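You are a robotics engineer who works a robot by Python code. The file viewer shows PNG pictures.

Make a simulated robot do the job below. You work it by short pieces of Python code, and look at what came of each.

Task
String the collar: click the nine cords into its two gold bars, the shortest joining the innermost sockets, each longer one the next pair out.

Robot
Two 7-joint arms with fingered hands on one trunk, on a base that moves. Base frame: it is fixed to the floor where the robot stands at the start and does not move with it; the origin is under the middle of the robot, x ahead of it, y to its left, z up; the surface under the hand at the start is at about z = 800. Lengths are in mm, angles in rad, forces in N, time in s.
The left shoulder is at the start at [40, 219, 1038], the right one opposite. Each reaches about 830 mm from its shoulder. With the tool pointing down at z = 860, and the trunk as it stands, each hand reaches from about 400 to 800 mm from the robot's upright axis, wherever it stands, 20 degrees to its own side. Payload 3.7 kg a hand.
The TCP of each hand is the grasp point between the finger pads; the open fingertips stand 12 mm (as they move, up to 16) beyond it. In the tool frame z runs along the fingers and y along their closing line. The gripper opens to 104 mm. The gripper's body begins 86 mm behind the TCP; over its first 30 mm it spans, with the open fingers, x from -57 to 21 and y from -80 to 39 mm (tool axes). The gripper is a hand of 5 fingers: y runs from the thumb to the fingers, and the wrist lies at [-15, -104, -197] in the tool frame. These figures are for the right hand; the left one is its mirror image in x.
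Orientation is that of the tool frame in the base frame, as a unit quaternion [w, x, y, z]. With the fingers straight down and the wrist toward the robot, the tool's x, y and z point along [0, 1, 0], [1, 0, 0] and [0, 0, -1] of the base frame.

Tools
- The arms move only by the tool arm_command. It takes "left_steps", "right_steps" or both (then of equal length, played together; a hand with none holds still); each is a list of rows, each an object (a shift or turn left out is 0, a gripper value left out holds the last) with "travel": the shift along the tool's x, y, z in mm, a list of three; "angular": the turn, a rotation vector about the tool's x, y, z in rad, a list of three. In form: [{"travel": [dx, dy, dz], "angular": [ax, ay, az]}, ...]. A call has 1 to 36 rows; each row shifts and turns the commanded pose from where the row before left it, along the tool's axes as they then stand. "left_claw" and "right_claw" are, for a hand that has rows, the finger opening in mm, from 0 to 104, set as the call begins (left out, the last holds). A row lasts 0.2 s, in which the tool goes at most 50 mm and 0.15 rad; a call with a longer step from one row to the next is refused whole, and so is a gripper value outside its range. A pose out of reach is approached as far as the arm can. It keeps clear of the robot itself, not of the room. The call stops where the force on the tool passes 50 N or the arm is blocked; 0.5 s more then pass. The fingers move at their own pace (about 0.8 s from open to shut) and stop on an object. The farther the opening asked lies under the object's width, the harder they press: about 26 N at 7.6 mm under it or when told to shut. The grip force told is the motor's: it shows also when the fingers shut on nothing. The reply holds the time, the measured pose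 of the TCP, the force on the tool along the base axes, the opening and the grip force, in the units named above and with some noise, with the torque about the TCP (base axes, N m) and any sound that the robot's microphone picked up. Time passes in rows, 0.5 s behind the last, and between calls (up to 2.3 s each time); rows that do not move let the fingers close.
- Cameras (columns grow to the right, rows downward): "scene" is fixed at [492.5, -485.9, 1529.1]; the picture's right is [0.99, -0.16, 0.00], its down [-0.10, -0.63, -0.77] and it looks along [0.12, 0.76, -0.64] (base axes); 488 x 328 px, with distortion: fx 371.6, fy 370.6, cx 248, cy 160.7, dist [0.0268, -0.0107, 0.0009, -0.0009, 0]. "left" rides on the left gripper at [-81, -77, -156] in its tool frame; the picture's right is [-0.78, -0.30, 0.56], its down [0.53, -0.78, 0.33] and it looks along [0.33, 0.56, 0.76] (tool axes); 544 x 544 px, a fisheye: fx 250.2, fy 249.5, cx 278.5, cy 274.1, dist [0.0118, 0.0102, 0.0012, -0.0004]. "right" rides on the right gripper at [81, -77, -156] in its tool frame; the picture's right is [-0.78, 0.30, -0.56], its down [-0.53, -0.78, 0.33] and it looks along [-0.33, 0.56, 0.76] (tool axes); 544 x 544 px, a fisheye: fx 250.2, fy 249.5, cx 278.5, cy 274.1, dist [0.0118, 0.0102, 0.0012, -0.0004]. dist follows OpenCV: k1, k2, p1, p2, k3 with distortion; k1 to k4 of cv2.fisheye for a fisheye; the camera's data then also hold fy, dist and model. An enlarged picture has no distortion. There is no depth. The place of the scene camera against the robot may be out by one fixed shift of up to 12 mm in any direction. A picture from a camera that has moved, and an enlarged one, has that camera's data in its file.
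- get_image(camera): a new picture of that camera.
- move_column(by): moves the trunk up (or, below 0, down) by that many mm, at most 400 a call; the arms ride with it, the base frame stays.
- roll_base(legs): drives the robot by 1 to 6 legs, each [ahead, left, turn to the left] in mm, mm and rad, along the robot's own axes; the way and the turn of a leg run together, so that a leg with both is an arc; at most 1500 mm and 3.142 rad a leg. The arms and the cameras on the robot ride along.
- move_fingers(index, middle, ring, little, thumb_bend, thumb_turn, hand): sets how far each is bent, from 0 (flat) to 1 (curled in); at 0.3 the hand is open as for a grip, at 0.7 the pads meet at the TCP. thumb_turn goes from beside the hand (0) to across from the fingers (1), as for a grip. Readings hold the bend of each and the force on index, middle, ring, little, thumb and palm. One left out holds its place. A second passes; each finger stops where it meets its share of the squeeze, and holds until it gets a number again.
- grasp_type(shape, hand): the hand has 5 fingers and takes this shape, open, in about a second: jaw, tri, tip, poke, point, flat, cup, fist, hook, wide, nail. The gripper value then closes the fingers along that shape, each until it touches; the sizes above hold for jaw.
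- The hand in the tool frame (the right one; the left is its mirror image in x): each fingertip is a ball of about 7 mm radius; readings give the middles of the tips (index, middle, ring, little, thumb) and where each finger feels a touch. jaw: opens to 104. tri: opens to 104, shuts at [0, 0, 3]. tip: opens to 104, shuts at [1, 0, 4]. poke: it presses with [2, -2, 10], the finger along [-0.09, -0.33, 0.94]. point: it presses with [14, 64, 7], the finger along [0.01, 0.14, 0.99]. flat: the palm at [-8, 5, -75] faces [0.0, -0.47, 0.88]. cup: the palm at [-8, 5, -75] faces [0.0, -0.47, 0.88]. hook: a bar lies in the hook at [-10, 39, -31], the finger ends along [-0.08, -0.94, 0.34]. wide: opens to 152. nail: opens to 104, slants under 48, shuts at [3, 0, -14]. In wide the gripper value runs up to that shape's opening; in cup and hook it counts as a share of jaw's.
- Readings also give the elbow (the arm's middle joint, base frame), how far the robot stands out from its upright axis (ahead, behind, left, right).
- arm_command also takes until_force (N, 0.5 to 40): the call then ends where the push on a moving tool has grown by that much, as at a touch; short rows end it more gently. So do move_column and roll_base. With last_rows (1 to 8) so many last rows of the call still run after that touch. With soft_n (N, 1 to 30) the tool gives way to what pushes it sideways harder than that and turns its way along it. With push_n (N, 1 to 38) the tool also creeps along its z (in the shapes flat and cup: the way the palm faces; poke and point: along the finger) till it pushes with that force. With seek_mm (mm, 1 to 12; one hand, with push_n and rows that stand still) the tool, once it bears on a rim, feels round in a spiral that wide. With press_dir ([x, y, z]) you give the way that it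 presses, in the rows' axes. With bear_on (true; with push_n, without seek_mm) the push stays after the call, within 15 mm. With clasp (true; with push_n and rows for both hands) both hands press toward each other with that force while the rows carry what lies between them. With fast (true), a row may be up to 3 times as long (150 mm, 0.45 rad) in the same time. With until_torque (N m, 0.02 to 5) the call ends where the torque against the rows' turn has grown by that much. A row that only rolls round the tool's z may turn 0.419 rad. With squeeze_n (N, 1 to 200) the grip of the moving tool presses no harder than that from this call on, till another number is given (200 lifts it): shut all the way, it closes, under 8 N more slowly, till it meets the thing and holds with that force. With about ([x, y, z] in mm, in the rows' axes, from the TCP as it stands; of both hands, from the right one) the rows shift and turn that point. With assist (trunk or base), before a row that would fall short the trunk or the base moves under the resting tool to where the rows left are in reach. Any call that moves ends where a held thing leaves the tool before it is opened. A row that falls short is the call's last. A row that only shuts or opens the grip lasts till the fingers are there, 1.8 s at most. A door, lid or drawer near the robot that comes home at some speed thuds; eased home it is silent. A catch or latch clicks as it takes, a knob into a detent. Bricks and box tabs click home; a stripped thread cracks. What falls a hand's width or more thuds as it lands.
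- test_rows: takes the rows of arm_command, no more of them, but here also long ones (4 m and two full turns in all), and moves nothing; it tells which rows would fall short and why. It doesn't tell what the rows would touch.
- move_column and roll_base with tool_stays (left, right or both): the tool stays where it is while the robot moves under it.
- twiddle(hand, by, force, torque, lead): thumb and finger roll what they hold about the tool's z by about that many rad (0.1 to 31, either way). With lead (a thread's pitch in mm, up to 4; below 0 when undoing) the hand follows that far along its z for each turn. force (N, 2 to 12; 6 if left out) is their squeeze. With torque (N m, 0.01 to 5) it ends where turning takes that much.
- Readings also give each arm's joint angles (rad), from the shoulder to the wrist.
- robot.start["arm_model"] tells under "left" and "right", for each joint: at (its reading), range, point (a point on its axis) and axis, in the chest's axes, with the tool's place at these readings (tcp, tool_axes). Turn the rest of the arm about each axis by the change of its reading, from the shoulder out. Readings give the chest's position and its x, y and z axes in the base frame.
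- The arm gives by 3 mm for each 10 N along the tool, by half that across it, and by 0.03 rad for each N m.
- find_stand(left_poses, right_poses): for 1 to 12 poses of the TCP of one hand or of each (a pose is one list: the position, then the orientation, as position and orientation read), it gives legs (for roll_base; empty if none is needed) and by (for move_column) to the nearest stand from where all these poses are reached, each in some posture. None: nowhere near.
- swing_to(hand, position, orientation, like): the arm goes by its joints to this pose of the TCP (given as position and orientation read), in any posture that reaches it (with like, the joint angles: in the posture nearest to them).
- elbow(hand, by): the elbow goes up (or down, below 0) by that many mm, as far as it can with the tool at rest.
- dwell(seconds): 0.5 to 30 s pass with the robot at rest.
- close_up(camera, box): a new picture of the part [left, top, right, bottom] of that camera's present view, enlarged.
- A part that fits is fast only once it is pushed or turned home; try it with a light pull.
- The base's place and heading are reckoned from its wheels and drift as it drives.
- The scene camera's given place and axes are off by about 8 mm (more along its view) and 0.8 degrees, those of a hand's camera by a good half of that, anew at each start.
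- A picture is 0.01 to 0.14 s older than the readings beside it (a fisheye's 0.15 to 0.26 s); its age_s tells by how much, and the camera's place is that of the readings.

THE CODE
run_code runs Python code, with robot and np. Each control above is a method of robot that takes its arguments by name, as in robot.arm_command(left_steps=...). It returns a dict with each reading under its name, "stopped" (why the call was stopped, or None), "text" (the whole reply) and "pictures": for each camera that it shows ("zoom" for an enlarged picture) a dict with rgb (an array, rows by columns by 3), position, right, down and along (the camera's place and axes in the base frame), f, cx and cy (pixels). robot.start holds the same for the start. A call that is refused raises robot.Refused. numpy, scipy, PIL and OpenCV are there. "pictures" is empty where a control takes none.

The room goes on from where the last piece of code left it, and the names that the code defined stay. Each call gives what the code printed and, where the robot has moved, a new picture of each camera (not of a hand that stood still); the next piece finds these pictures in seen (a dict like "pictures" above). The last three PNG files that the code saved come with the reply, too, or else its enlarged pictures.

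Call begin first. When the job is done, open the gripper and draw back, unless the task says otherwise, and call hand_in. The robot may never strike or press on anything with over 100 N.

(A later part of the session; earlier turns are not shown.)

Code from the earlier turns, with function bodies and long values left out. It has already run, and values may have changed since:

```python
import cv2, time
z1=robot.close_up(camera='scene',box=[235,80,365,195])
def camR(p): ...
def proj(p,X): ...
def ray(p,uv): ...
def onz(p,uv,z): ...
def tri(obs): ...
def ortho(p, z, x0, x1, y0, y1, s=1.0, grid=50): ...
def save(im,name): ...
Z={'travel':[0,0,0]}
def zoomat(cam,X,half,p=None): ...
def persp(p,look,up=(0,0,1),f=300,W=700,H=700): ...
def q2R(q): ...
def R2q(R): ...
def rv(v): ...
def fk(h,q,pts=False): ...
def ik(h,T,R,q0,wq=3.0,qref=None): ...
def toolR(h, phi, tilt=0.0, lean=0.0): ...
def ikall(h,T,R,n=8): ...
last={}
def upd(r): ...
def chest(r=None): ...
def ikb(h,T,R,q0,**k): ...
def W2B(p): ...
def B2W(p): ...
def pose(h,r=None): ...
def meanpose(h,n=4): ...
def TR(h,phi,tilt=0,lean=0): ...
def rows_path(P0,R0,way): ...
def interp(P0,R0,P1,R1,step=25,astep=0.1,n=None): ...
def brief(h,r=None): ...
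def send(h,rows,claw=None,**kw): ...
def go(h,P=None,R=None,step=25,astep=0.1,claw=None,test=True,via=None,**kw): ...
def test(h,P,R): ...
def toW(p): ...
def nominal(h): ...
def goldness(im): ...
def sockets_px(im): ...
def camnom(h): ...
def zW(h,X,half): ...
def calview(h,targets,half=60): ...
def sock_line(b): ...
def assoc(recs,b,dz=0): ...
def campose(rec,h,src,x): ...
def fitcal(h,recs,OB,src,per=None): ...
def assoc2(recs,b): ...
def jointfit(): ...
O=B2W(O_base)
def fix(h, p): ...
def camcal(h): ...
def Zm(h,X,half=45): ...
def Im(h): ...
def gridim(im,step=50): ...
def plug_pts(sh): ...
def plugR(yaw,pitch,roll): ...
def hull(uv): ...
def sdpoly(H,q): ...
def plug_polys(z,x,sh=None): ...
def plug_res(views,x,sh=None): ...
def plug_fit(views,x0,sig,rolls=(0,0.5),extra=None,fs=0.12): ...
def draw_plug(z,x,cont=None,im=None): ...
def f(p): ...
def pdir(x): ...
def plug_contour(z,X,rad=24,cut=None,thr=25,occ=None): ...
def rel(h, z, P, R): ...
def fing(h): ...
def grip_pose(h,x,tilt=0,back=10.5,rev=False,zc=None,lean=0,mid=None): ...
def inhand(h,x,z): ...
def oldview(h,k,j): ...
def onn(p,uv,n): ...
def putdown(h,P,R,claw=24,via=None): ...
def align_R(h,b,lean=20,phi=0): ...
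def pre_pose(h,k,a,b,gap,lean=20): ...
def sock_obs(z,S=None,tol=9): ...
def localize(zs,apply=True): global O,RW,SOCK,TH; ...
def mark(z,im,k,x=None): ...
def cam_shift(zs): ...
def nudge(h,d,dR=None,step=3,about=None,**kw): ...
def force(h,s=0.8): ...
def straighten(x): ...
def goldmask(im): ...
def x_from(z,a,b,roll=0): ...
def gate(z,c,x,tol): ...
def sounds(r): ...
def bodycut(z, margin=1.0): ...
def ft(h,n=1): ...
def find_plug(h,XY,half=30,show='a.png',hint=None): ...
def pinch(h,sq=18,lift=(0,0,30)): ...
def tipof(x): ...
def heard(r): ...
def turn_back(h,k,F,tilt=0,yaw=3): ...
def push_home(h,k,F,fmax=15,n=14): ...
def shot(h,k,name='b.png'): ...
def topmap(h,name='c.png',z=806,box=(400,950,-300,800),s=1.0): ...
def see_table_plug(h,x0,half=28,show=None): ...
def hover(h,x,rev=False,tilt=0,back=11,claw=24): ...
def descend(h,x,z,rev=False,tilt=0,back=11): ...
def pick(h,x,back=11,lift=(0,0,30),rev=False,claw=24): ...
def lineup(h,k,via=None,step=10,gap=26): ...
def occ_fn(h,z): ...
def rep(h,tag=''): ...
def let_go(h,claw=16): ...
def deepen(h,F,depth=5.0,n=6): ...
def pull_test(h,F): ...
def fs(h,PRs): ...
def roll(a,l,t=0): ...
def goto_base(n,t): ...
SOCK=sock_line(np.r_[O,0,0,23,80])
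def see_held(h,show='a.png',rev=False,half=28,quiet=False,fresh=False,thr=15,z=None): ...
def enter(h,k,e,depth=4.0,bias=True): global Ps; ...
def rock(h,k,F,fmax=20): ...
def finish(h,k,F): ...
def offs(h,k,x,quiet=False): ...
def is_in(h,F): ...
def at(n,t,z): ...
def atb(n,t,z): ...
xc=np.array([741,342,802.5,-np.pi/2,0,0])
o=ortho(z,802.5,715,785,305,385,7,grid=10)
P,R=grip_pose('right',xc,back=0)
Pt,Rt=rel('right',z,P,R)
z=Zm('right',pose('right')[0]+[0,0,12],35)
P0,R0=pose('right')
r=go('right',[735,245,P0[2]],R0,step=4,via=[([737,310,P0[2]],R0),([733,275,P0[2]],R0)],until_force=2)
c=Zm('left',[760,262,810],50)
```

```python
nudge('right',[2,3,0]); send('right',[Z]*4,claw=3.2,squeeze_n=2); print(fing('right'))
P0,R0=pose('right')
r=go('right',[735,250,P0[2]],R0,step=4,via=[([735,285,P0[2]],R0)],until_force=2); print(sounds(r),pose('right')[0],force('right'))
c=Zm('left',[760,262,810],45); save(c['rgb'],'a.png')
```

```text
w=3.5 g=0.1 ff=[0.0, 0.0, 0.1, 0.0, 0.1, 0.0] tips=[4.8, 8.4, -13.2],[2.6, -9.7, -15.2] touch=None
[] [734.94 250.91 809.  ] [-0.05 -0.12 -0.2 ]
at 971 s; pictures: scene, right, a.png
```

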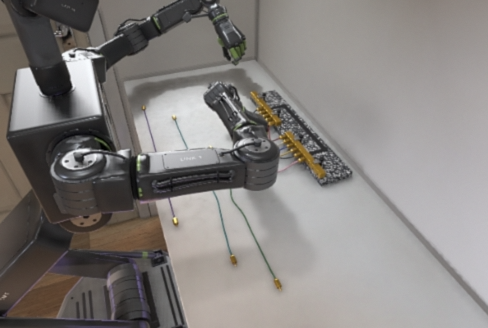

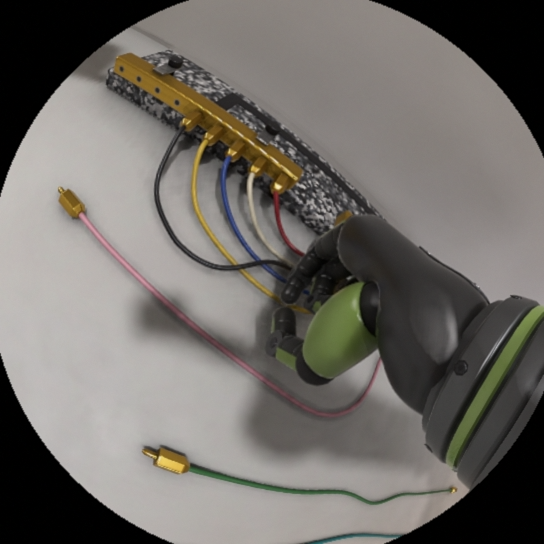

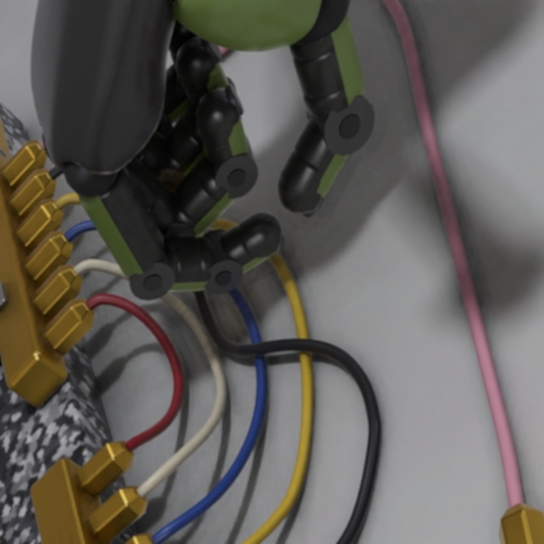

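```python
nudge('right',[-5,0,30],step=8); send('right',[Z]*3,claw=24)
R=TR('right',-90,0,-7); print('thumb side height gain',(R@[0,-30,0])[2]); nail=R@np.array([4.5,14.6,-6.8])
def atn(n,t,z): return np.array([n,t,z])-nail
go('right',atn(748,328,822),R,step=12); upd(robot.dwell(seconds=0.5))
z=Zm('right',[750,320,803],55); save(np.hstack([z['rgb'],cv2.resize(ortho(z,803,705,795,280,370,6,grid=10),(544,544))]),'a.png')
```

```text
thumb side height gain 3.6560803021544244
at 976 s; pictures: scene, right, a.png
```

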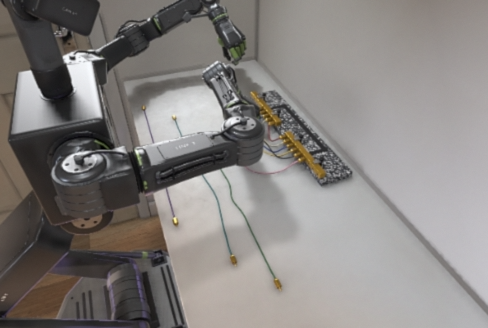

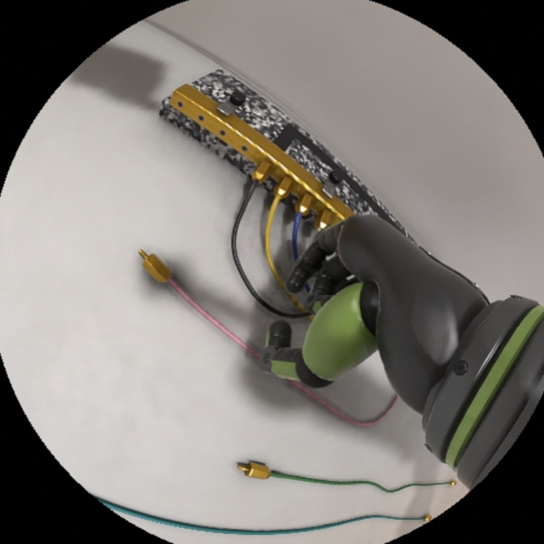

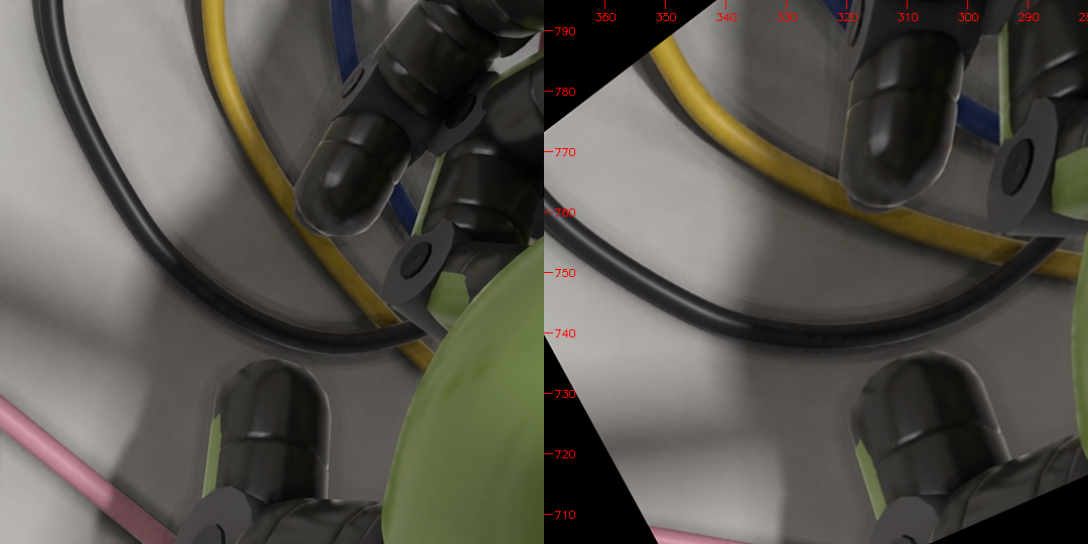

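```python
go('right',atn(746,333,808),R,step=5)
r=nudge('right',[0,0,-11],step=1,until_force=1.5); print(pose('right')[0]+nail,bool(r['stopped']),last['right_finger forces'],last.get('right_touch'))
nudge('right',[0,0,0.6]); zb=(pose('right')[0]+nail)[2]
r=go('right',atn(729,240,zb+3),R,step=4,via=[(atn(733,325,zb),R),(atn(729,300,zb+1),R),(atn(727,270,zb+3),R)],until_force=2.5); print(sounds(r),pose('right')[0]+nail,force('right'))
c=Zm('left',[760,262,810],45); save(c['rgb'],'a.png')
```

```text
[745.35 333.02 802.17] True [0.0, 0.1, 0.0, 0.0, 0.0, 0.0] None
[] [729.03 242.83 804.97] [0.02 0.05 0.11]
at 987 s; pictures: scene, right, a.png
```

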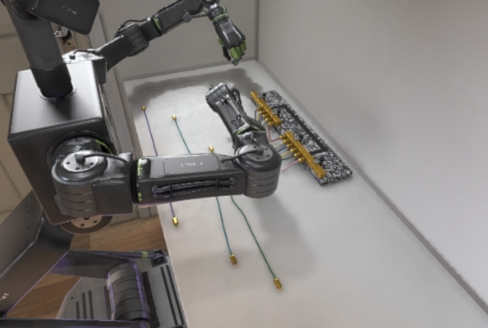

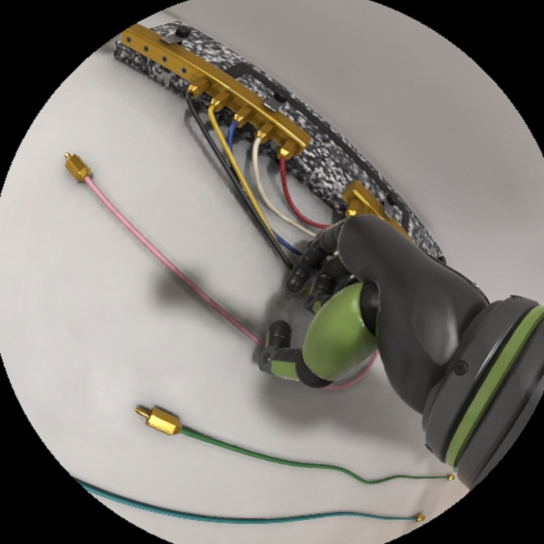

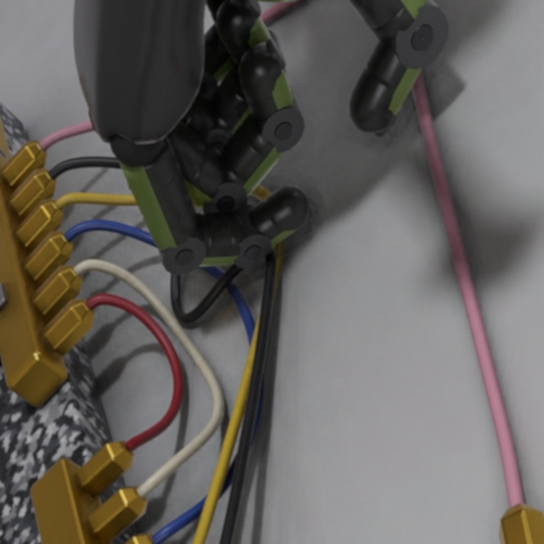

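```python
r=nudge('right',[0,4,35],step=4,until_force=2.5); print(sounds(r))
go('right',[680,60,900],TR('right',-30,5))
z=Zm('right',[775,262,810],80); save(ortho(z,804,670,850,90,440,2.8,grid=10),'a.png')
c=Zm('left',[770,262,810],48); save(np.hstack([z['rgb'],c['rgb']]),'b.png')
```

```text
[]
at 992 s; pictures: scene, right, a.png, b.png
```

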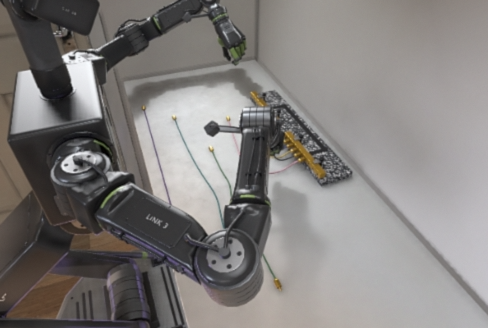

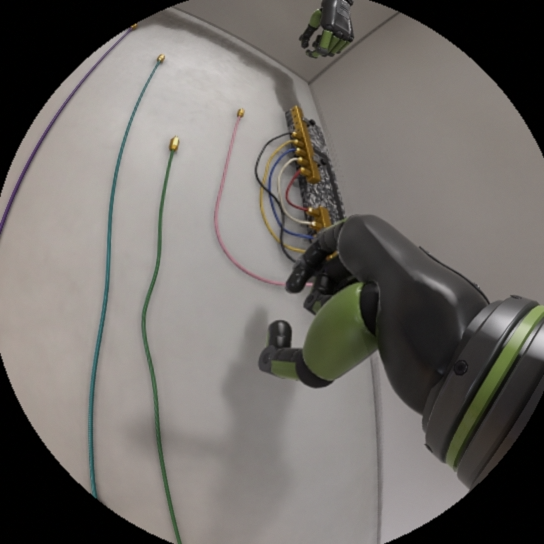

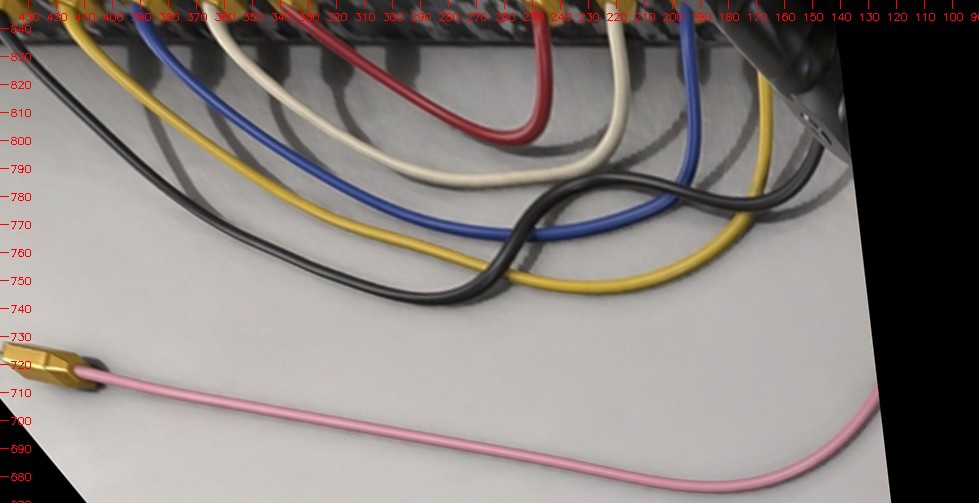

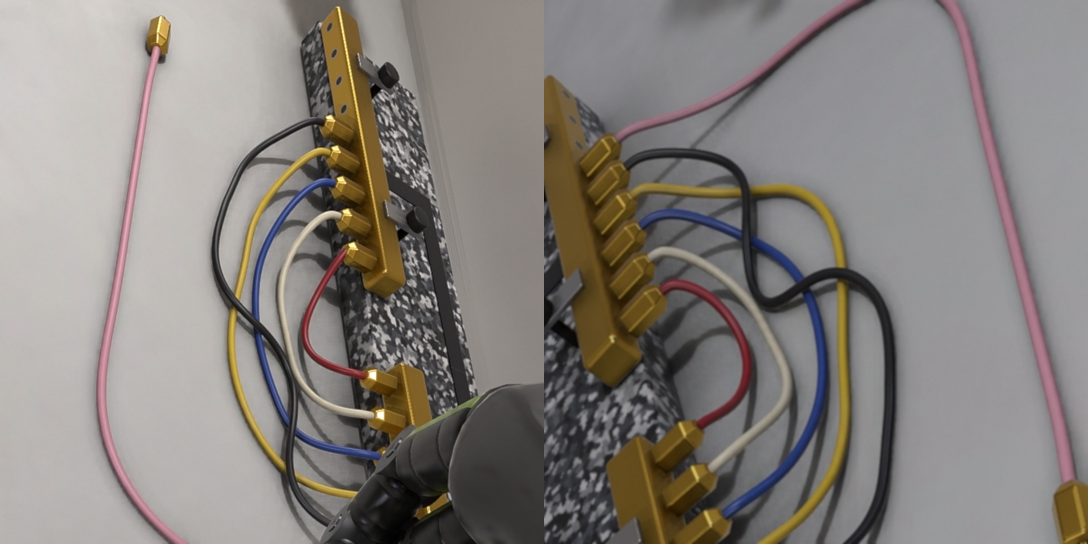

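```python
def on_curve(p1,uv,p2,curve):
    best=None
    C=np.vstack([np.linspace(a,b,20) for a,b in zip(curve[:-1],curve[1:])])
    for zz_ in np.arange(800,825,0.25):
        X=onz(p1,uv,zz_); d=np.linalg.norm(C-proj(p2,X),axis=1).min()
        if best is None or d<best[0]: best=(d,X)
    return best
curve=np.array([(210,290),(222,303),(240,300),(258,286),(275,275),(297,272),(320,283),(337,305),(344,340)],float)
for uv in[(222,290),(236,308),(250,323),(265,338),(280,358)]: print(on_curve(z,uv,c,curve))
print(tri([(z,(236,308)),(c,(297,272))]),tri([(z,(262,335)),(c,(260,284))]))
```

```text
(np.float64(0.60041579057966), array([746.48, 268.35, 803.  ]))
(np.float64(0.46449334211632887), array([752.2 , 257.9 , 805.75]))
(np.float64(0.35745662096591313), array([759.8 , 251.24, 806.5 ]))
(np.float64(0.4521441562596728), array([770.22, 246.76, 805.  ]))
(np.float64(0.4866711884764779), array([780.74, 239.08, 803.25]))
(array([751.76, 257.96, 805.54]), array([0.48, 0.48])) (array([766.8 , 247.17, 805.58]), array([0.81, 0.81]))
at 992 s; pictures: none, as the robot has not moved
```

```python
xc=np.array([759,251.5,806,np.radians(-14),0,0]); P,R=grip_pose('right',xc,back=0)
go('right',P+[0,0,16],R,via=[(P+[-10,-10,70],R)],claw=14,step=15); upd(robot.dwell(seconds=0.5))
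z=Zm('right',xc[:3],35); im=z['rgb'].copy(); u=proj(z,[759.8,251.2,806.5]); cv2.circle(im,(int(u[0]),int(u[1])),4,(255,0,0),-1)
Pt,Rt=rel('right',z,P,R); go('right',Pt+[0,0,9],Rt,step=4)
r=nudge('right',[0,0,-9],step=1,until_force=1.5); print(pose('right')[0],bool(r['stopped']),last['right_finger forces'])
nudge('right',[0,0,0.5]); send('right',[Z]*8,claw=0,squeeze_n=2); print(fing('right'))
r=nudge('right',[-3,0,14],step=3,until_force=2); print(sounds(r),fing('right'))
z=Zm('right',pose('right')[0]+[0,0,12],45); c=Zm('left',pose('right')[0]+[0,0,12],25); save(np.hstack([im,z['rgb'],c['rgb']]),'a.png')
```

```text
[760.1  251.53 794.6 ] False [0.0, 0.1, 0.0, 0.0, 0.0, 0.1]
w=0.0 g=1.7 ff=[0.1, 0.0, 0.0, 0.1, 0.0, 0.0] tips=[4.6, 2.5, -13.9],[2.7, -11.5, -14.5] touch=None
[] w=0.0 g=2.2 ff=[0.0, 0.0, 0.0, 0.0, 0.0, 0.1] tips=[4.6, 2.5, -13.9],[2.7, -11.5, -14.5] touch=None
at 1004 s; pictures: scene, right, a.png
```

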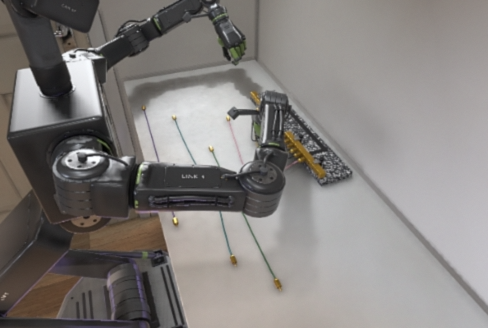

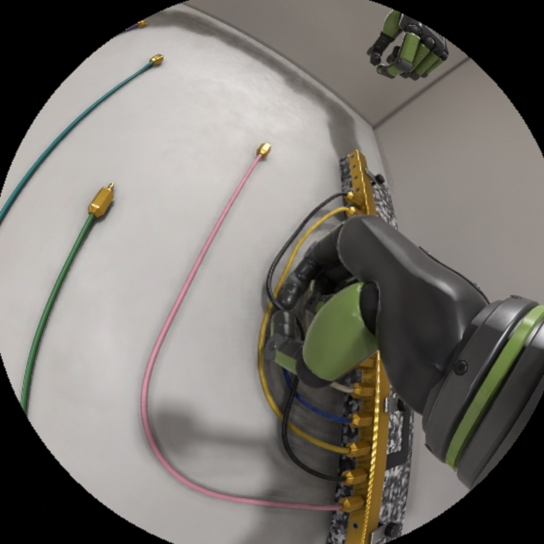

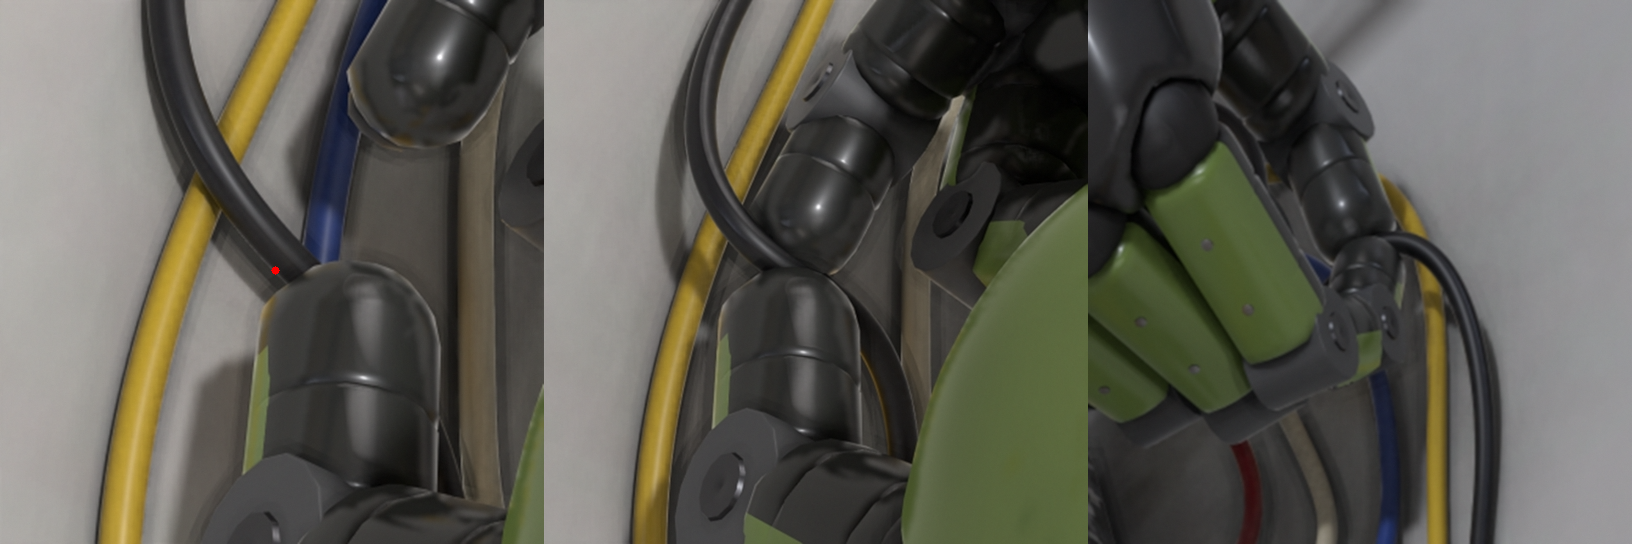

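```python
P0,R0=pose('right'); R1=TR('right',-85,0)
r=go('right',[728,252,P0[2]],R1,step=3,astep=0.07,via=[([742,252,P0[2]+3],TR('right',-50,0))],until_force=2); print(sounds(r),pose('right')[0],force('right'))
r=nudge('right',[1,0,799-pose('right')[0][2]],step=3,until_force=2); print(sounds(r),force('right'))
send('right',[Z]*4,claw=14); nudge('right',[0,0,35],step=5,until_force=2.5)
go('right',[700,-20,900],TR('right',-20,5),claw=24)
z=Zm('right',[775,262,810],70); c=Zm('left',[770,262,810],48); save(np.hstack([z['rgb'],c['rgb']]),'b.png')
```

```text
[] [728.86 251.35 810.  ] [0.02 0.23 0.04]
[] [ 0.58  0.11 -0.29]
at 1017 s; pictures: scene, right, b.png
```

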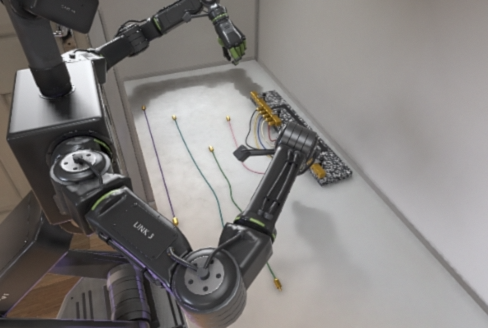

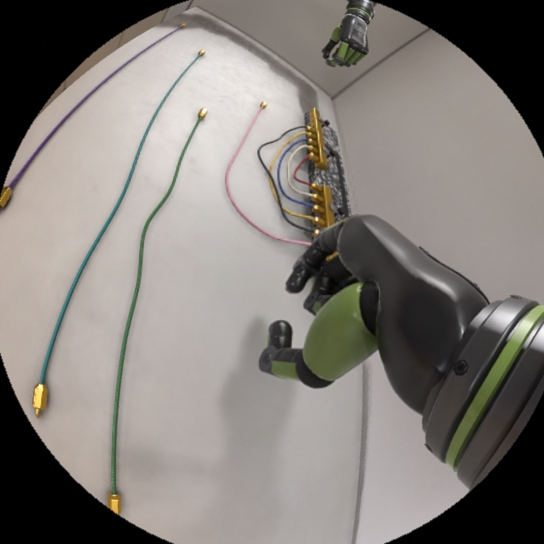

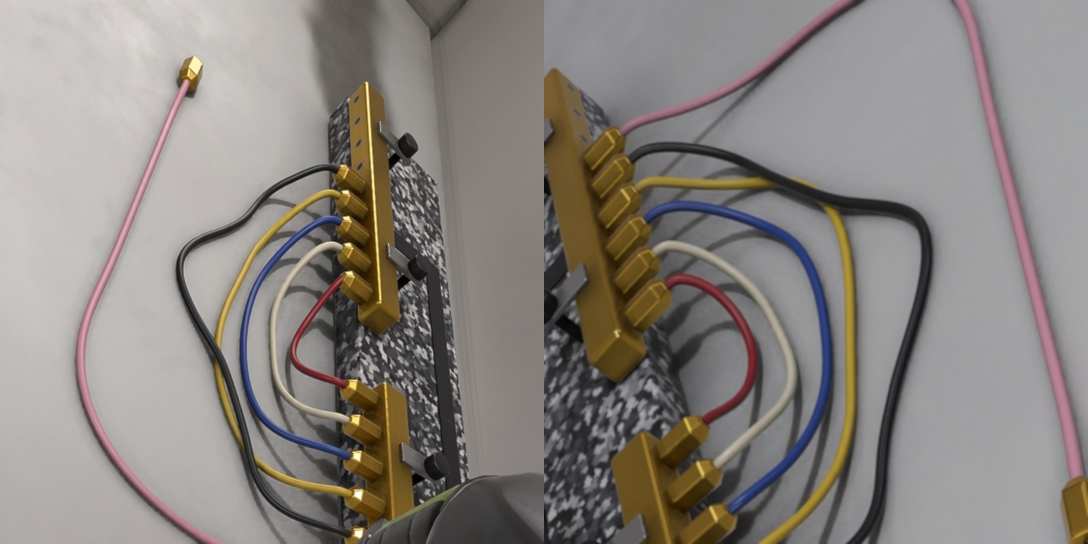

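```python
go('right',[740,-80,930],TR('right',-20,10))
xb=find_plug('left',[720,420],half=28,hint=78,show=None)
go('left',[735,420,890],TR('left',65,0)); print(last['stands out'])
x,z,a,b=pick('left',xb,back=10.5,lift=(0,0,28))
x,e=lineup('left',14,via=[([755,425,828],TR('left',35,-3,-7))],step=6)
F,r=enter('left',14,e); F=deepen('left',F); shot('left',14); print(is_in('left',F),last['stands out'])
```

```text
plug [717.7 424.4] yaw 77.6 fit 0.115 163 of 190
[542.0, 407.0, 562.0, 571.0]
  hover [718.88 425.75 806.     1.37   0.    -0.05] 0.024 0.94 [542.0, 407.0, 559.0, 571.0]
  lateral corr [-2.2 -1.3] fit 0.05 0.82 yaw 77.4 roll 2
  touch z 792.9 True [1.4, 0.0, 0.0, 0.1, 0.0, 0.0]
  shut w=7.8 g=4.8 ff=[6.2, 0.0, 0.1, 0.1, 4.3, 0.1] tips=[-3.6, 10.1, -14.7],[-1.8, -13.1, -14.3] touch=[[-3.5, 6.8, -10.3], None, None, None, [-3.5, -8.6, -12.0]]
  held None w=5.1 g=18.4 ff=[15.8, 0.0, 0.0, 0.0, 15.8, 0.1] tips=[-3.9, 9.6, -14.6],[-2.3, -12.1, -15.7] touch=[[-0.8, 4.2, -9.0], None, None, None, [-1.7, -6.7, -8.5]]
  in hand [ 10.37  -1.39 -11.54] [ 0.98 -0.04 -0.17] tip [ 19.38  -1.77 -13.14] ym -1.0 fit 0.023 187 of 196
  in hand [ 10.45  -1.54 -11.56] [ 0.98 -0.04 -0.18] tip [ 19.46  -1.92 -13.19] ym -1.0 fit 0.024 186 of 197
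  tip-socket [-27.43   0.02  -0.97] angles [0.  0.2] cam shift [-1.2  -1.01 -0.09] 2 0.02
  tip-socket [-6.86  0.67  0.48] angles [0.  0.1] cam shift [ 0.15 -0.37  0.21] 1 0.0
  enter  d=3.5 F=[-3.3  0.4 -1. ] Tz=0.05 i/t=17.7/17.9
  deepen[] d=5.1 F=[-4.3 -0.5 -0.2] Tz=-0.02 i/t=18.1/17.5
True [656.0, 407.0, 433.0, 572.0]
at 1045 s; pictures: scene, right, left, a.png, b.png
```

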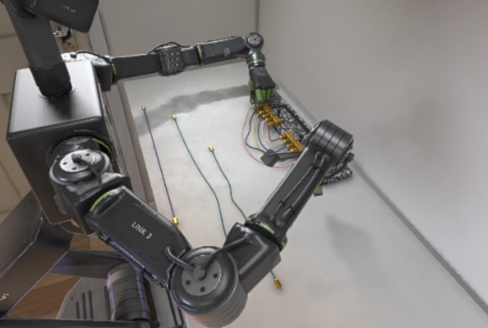

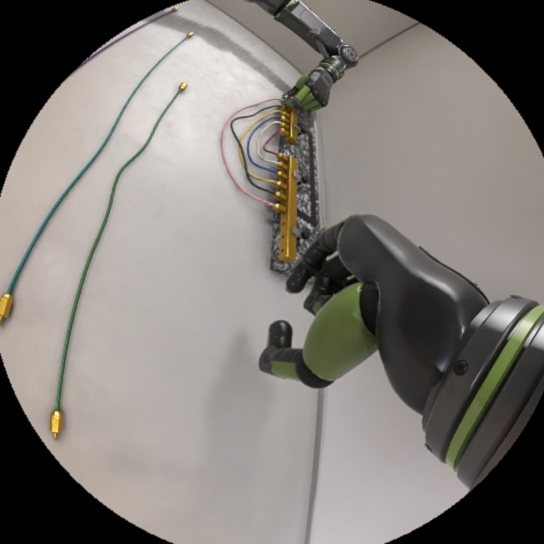

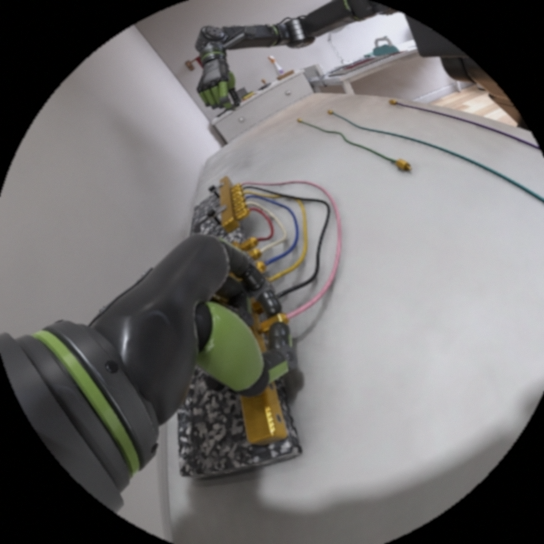

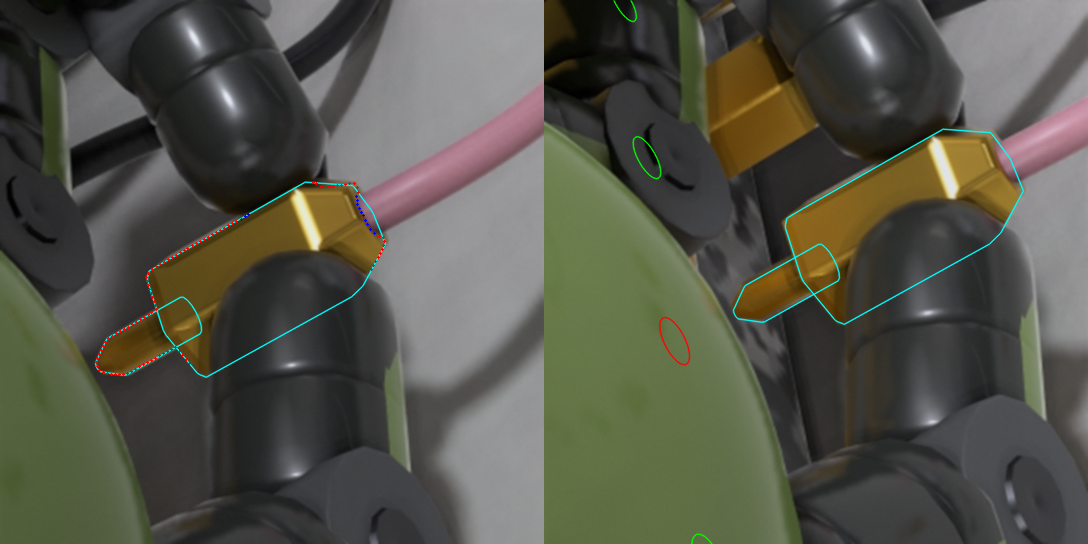

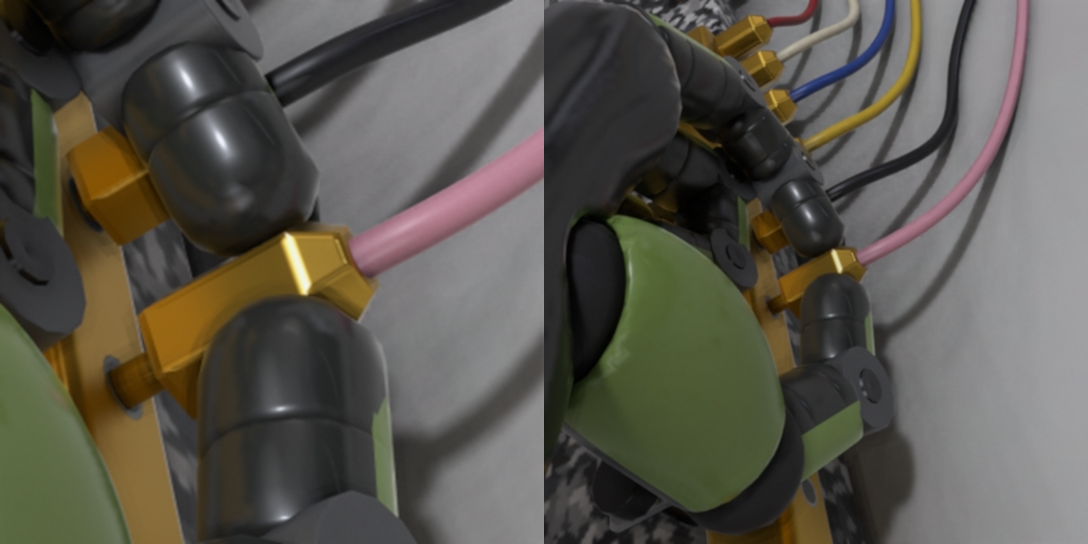

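```python
ok=finish('left',14,F); print(ok)
if ok:
    go('left',[780,500,930],TR('left',10,10)); print(last['stands out'])
    xg=find_plug('right',[596,-205],half=35,hint=-91,show='a.png')
    P,R=grip_pose('right',xg); print(test('right',P,R)[:300])
    xgl=find_plug('left',[612,285],half=22,hint=89,show='b.png')
    P,R=grip_pose('left',xgl); print(test('left',P,R)[:300])
```

```text
turn[] d=6.3 F=[-3.4 -1.5 -2. ] Tz=-0.04 i/t=19.0/17.4
  turn[] d=6.3 F=[-4.2 -0.4 -2.3] Tz=-0.03 i/t=20.0/18.3
  turn[] d=6.9 F=[-3.9 -0.8 -1.6] Tz=-0.01 i/t=18.6/17.6
  push[] d=7.4 F=[-7.3 -1.6  0.2] Tz=0.01 i/t=19.9/17.5
  push[] d=8.9 F=[-7.4 -1.2  0.5] Tz=-0.01 i/t=18.1/16.4
  push[] d=9.2 F=[-7.3 -0.7 -0.6] Tz=0.04 i/t=18.4/17.4
  push[] d=10.1 F=[-6.7 -1.   0.3] Tz=0.00 i/t=19.7/17.2
  push[] d=11.0 F=[-6.6 -0.   0.5] Tz=-0.01 i/t=20.0/17.3
  push['heard: snap'] d=12.1 F=[-7.6 -0.8  0.3] Tz=0.01 i/t=20.3/17.3
  pull [ 2.8 -0.5  0. ] [11.9 -1.3 -1.2]
  open [] [0.0, 0.0, 0.0, 0.0, 0.0, 0.1]
  away []
True
[573.0, 408.0, 548.0, 571.0]
  plug [ 596.2 -211.7] yaw -92.3 fit 0.102 100 of 117
every row is in reach
right fingertips at the last pose, as now bent (base frame): [[647.0, -41.0, 808.0], [627.0, -56.0, 841.0], [628.0, -73.0, 849.0], [628.0, -84.0, 855.0], [609.0, -49.0, 808.0]]
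  plug [612.9 291.7] yaw 88.5 fit 0.037 153 of 157
every row is in reach
left fingertips at the last pose, as now bent (base frame): [[537.0, 428.0, 808.0], [516.0, 435.0, 841.0], [509.0, 451.0, 849.0], [505.0, 461.0, 856.0], [506.0, 421.0, 809.0]]
at 1069 s; pictures: scene, left, c.png, a.png, b.png
```

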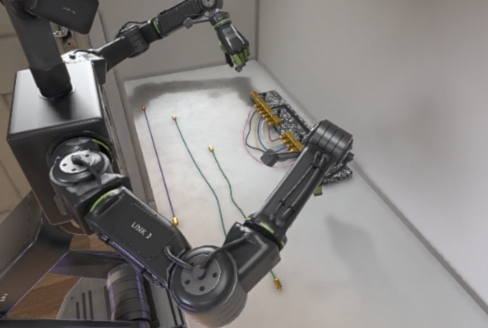

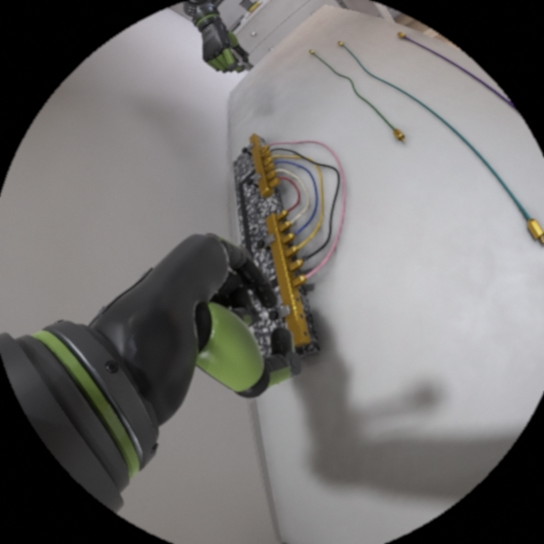

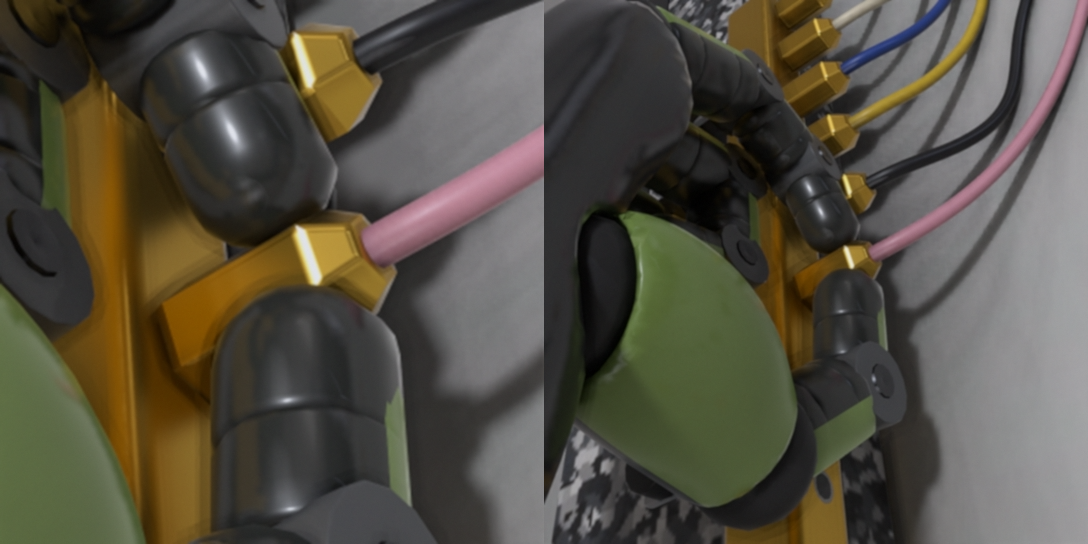

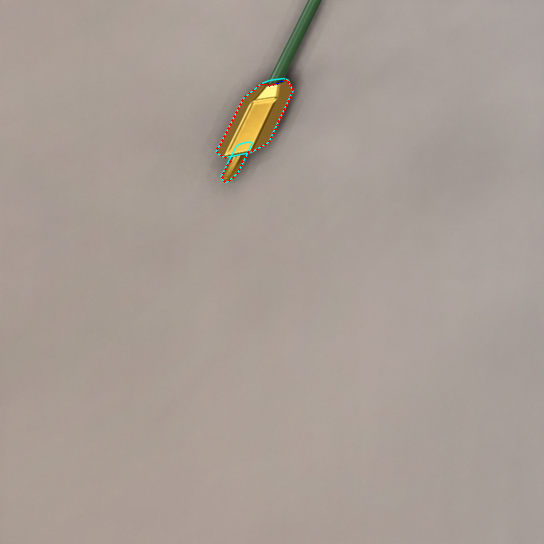

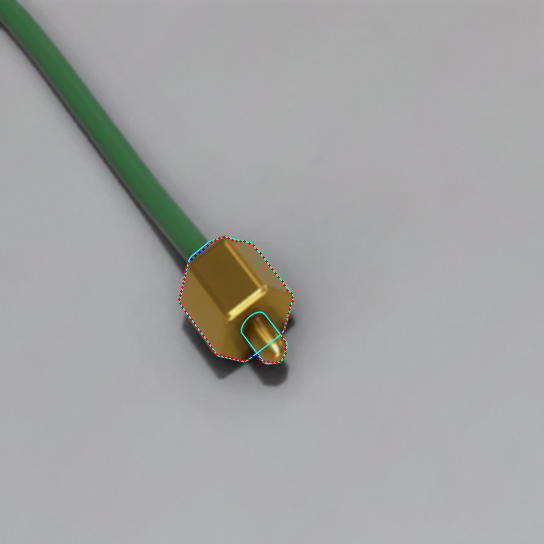

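```python
x,z,a,b=pick('right',xg,back=10.5)
via=[([690,-120,850],TR('right',-60,0,0)),([765,60,845],TR('right',-5,-8,12))]
x,e=lineup('right',2,via=via,step=12)
F,r=enter('right',2,e); F=deepen('right',F); shot('right',2); print(is_in('right',F))
```

```text
hover [ 598.38 -211.14  806.     -1.6     0.      0.06] 0.034 0.99 [573.0, 410.0, 547.0, 593.0]
  lateral corr [-0.8  0.4] fit 0.045 0.91 yaw -91.8 roll 59
  touch z 793.6 True [0.7, 0.0, 0.0, 0.0, 0.0, 0.0]
  shut w=8.7 g=4.9 ff=[5.0, 0.0, 0.1, 0.0, 4.6, 0.1] tips=[4.0, 9.9, -14.1],[2.7, -13.0, -16.2] touch=[[4.2, 7.1, -11.9], None, None, None, [2.9, -7.6, -12.1]]
  held None w=3.7 g=18.0 ff=[16.4, 0.1, 0.0, 0.0, 17.1, 0.0] tips=[3.8, 7.6, -13.3],[2.9, -12.3, -13.4] touch=[[1.3, 3.0, -8.3], None, None, None, [1.2, -7.5, -8.6]]
  in hand [ -7.63  -2.11 -11.37] [-0.98 -0.04 -0.18] tip [-16.63  -2.48 -13.01] ym -2.1 fit 0.024 179 of 230
  in hand [ -7.52  -2.13 -11.62] [-0.98 -0.05 -0.19] tip [-16.51  -2.6  -13.36] ym -2.1 fit 0.02 181 of 243
  tip-socket [-26.96   0.4   -0.23] angles [-0.8  0.6] cam shift [-0.9  0.5 -0.3] 0 0
  tip-socket [-6.5  -0.91 -0.78] angles [-0.4 -0.5] cam shift [-0.9  0.5 -0.3] 0 0
  enter STOP d=4.1 F=[-1.9 -3.2 -0.8] Tz=-0.09 i/t=18.0/19.1
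  deepen[] d=4.5 F=[-2.5 -0.1 -1. ] Tz=0.00 i/t=18.4/18.7
  deepen[] d=4.8 F=[-4.8  0.8 -0.3] Tz=-0.04 i/t=18.2/18.9
True
at 1101 s; pictures: scene, right, a.png, b.png
```

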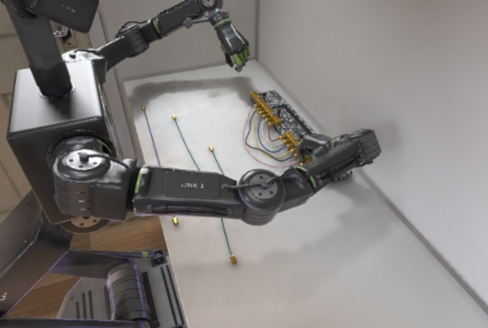

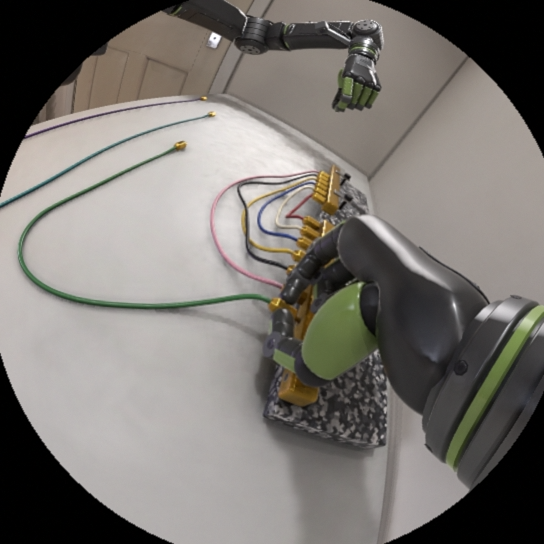

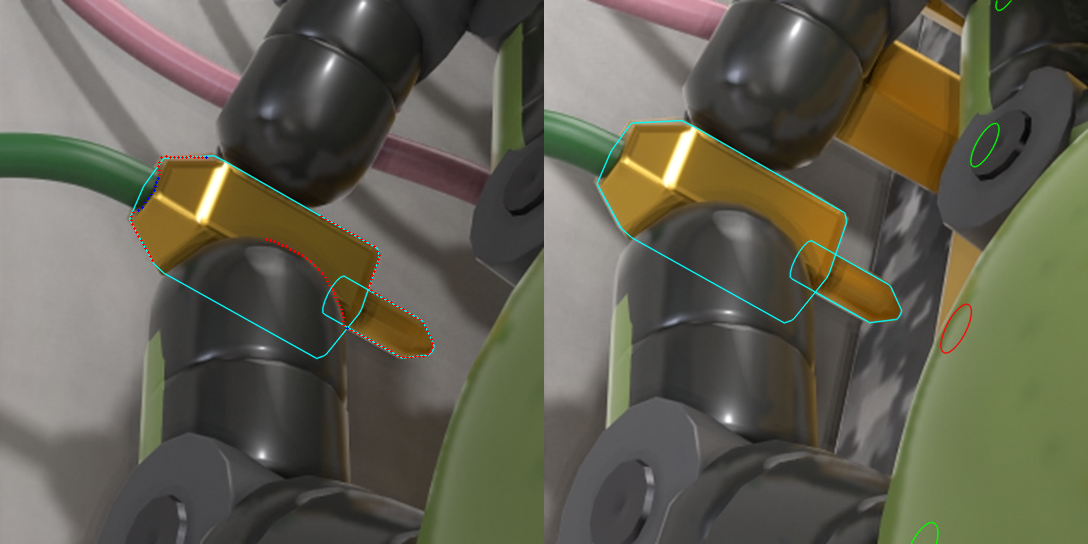

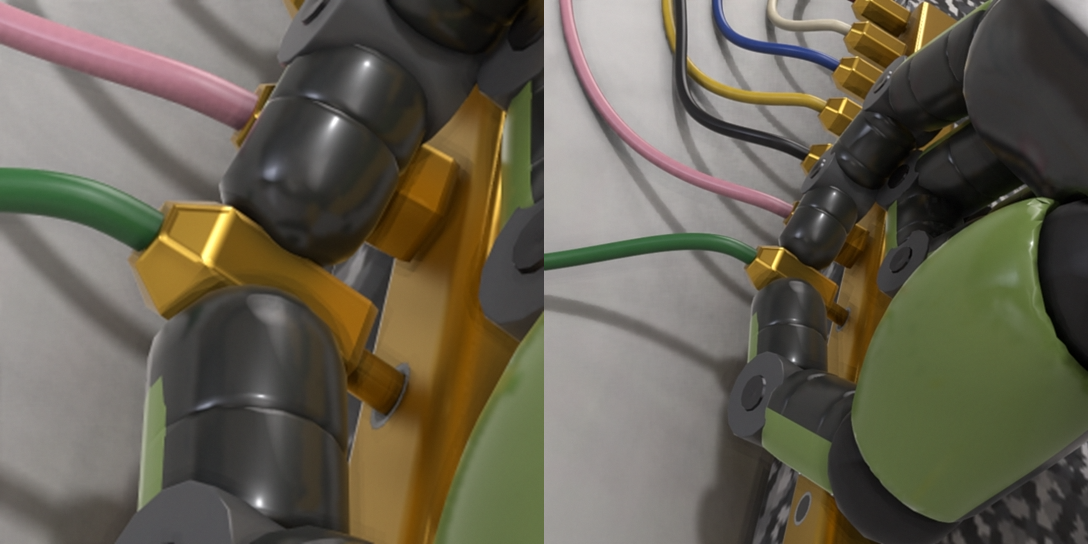

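```python
ok=finish('right',2,F); print(ok)
if ok:
    go('right',[740,-110,930],TR('right',-20,10))
    xgl=find_plug('left',[612,285],half=22,hint=89,show=None)
    go('left',[690,330,890],TR('left',70,0)); print(last['stands out'])
    x,z,a,b=pick('left',xgl,back=10.5,lift=(0,0,28))
    x,e=lineup('left',15,via=[([680,420,828],TR('left',70,0,0)),([745,455,830],TR('left',30,-3,-7))],step=9)
    F,r=enter('left',15,e); F=deepen('left',F); shot('left',15); print(is_in('left',F),last['stands out'])
```

```text
turn[] d=5.3 F=[-2.9  0.7 -2.2] Tz=0.00 i/t=18.0/17.9
  turn[] d=5.8 F=[-3.1 -0.7 -3. ] Tz=-0.03 i/t=18.4/19.1
  turn[] d=6.3 F=[-3.3 -0.3 -3.2] Tz=0.01 i/t=19.6/19.4
  turn[] d=6.2 F=[-4.3  1.1 -2.2] Tz=0.03 i/t=22.3/18.2
  push[] d=6.5 F=[-6.1  1.5 -1.8] Tz=-0.01 i/t=22.6/18.0
  push[] d=6.6 F=[-6.7  1.6 -0.3] Tz=0.04 i/t=23.4/18.0
  push[] d=8.1 F=[-8.  -0.6 -1.7] Tz=-0.04 i/t=19.5/17.8
  push[] d=8.3 F=[-8.1 -0.3 -1.5] Tz=-0.03 i/t=19.6/17.8
  push[] d=11.1 F=[-6.  -0.2 -1.6] Tz=-0.03 i/t=20.3/17.9
  push[] d=12.1 F=[-7.1 -0.6 -0.3] Tz=0.01 i/t=21.8/18.3
  push[] d=12.4 F=[-7.3 -0.5 -0.2] Tz=0.00 i/t=22.3/18.6
  push[] d=13.6 F=[-10.3  -0.8   0.1] Tz=-0.01 i/t=21.9/18.8
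  push[] d=13.9 F=[-11.3  -0.5   0.2] Tz=-0.03 i/t=21.5/18.9
  push[] d=15.8 F=[-13.2   0.5   0.1] Tz=-0.05 i/t=21.5/19.4
  rock[] d=15.9 F=[-13.3   0.3   2.3] Tz=-0.17 i/t=19.5/22.9
  rock[] d=16.0 F=[-12.1   1.    2.2] Tz=-0.42 i/t=17.9/29.3
  rock[] d=16.1 F=[-12.9   3.    1.8] Tz=-0.41 i/t=18.6/31.3
  rock[] d=16.1 F=[-14.4   1.3   3.6] Tz=-0.45 i/t=18.6/32.0
  rock[] d=15.9 F=[-13.5   0.7   0.1] Tz=-0.12 i/t=20.5/26.3
  push[] d=16.0 F=[-14.2   0.3   1.3] Tz=-0.15 i/t=21.0/27.4
  push[] d=17.8 F=[-14.4  -1.2   1.1] Tz=-0.04 i/t=21.7/21.9
  push[] d=18.1 F=[-13.5  -0.4   0.2] Tz=-0.04 i/t=20.4/23.7
  push[] d=19.2 F=[-14.5  -0.2   0.9] Tz=-0.00 i/t=22.3/21.3
  push[] d=21.3 F=[-13.6  -1.4   0.2] Tz=-0.02 i/t=21.7/21.8
False
at 1138 s; pictures: scene, right, c.png
```

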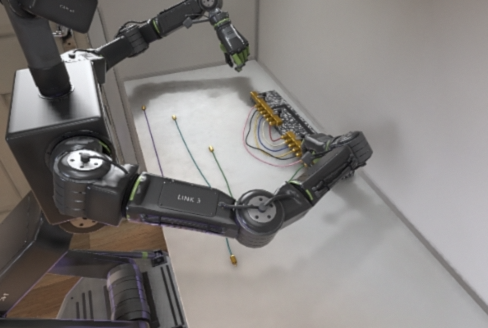

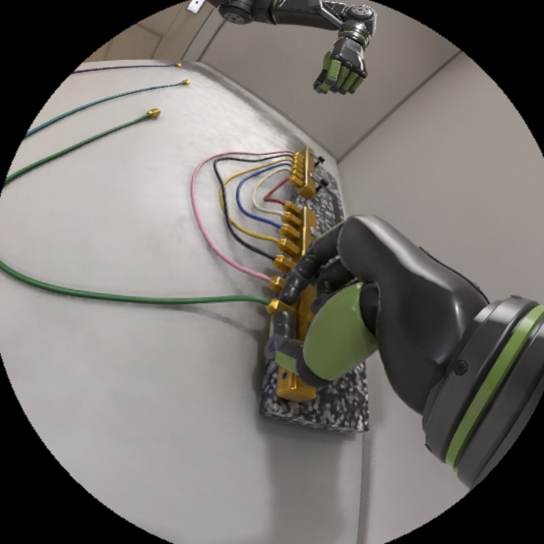

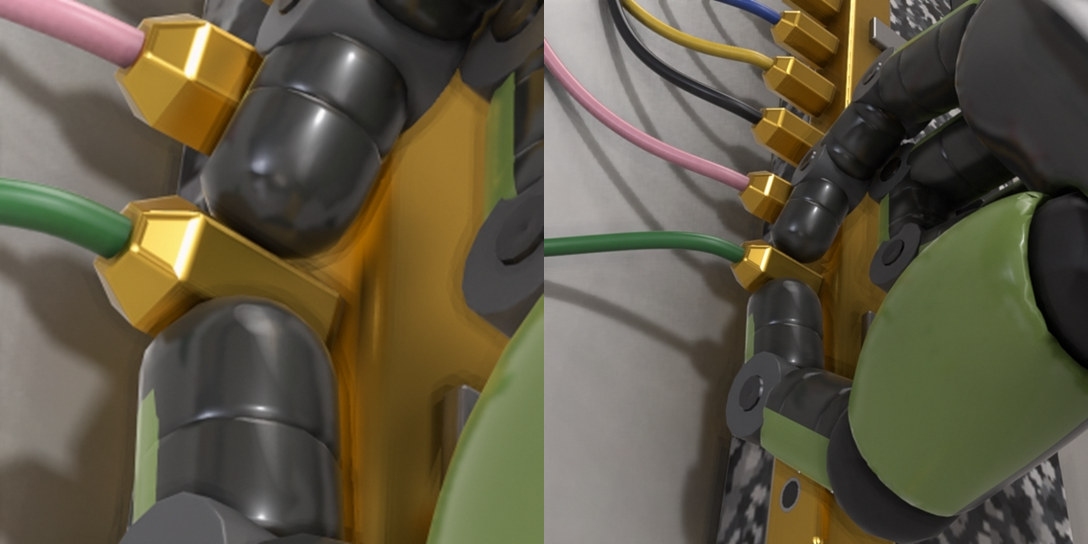

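```python
HEARD=[]
def upd(r):
    last.clear(); last.update(r)
    for l in r['text'].split('\n'):
        if l.startswith('heard'): HEARD.append((r['t'],l))
    return r
F,_=ft('right'); ok=pull_test('right',F); print(ok,HEARD); shot('right',2,'c.png')
zl=[Zm('left',SOCK[16],45),Zm('right',SOCK[0],40)]
for q in zl: print([(int(i),)+tuple((onz(q,uv,O[2])-SOCK[i])[:2].round(1).tolist()) for i,uv in sock_obs(q,tol=12)])
zs=robot.close_up(camera='scene',box=[235,80,365,195])['pictures']['zoom']
save(np.hstack([zs['rgb'],(0.5*zs['rgb']+0.5*z1['pictures']['zoom']['rgb']).astype(np.uint8)]),'a.png')
```

```text
pull [ 2.5 -1.   0.3] [20.6 -0.4 -1.9]
True []
[(15, -0.3, 0.5), (16, -0.7, 0.4), (17, -1.1, 0.3)]
[(0, 8.3, -2.0)]
at 1145 s; pictures: scene, c.png, a.png
```

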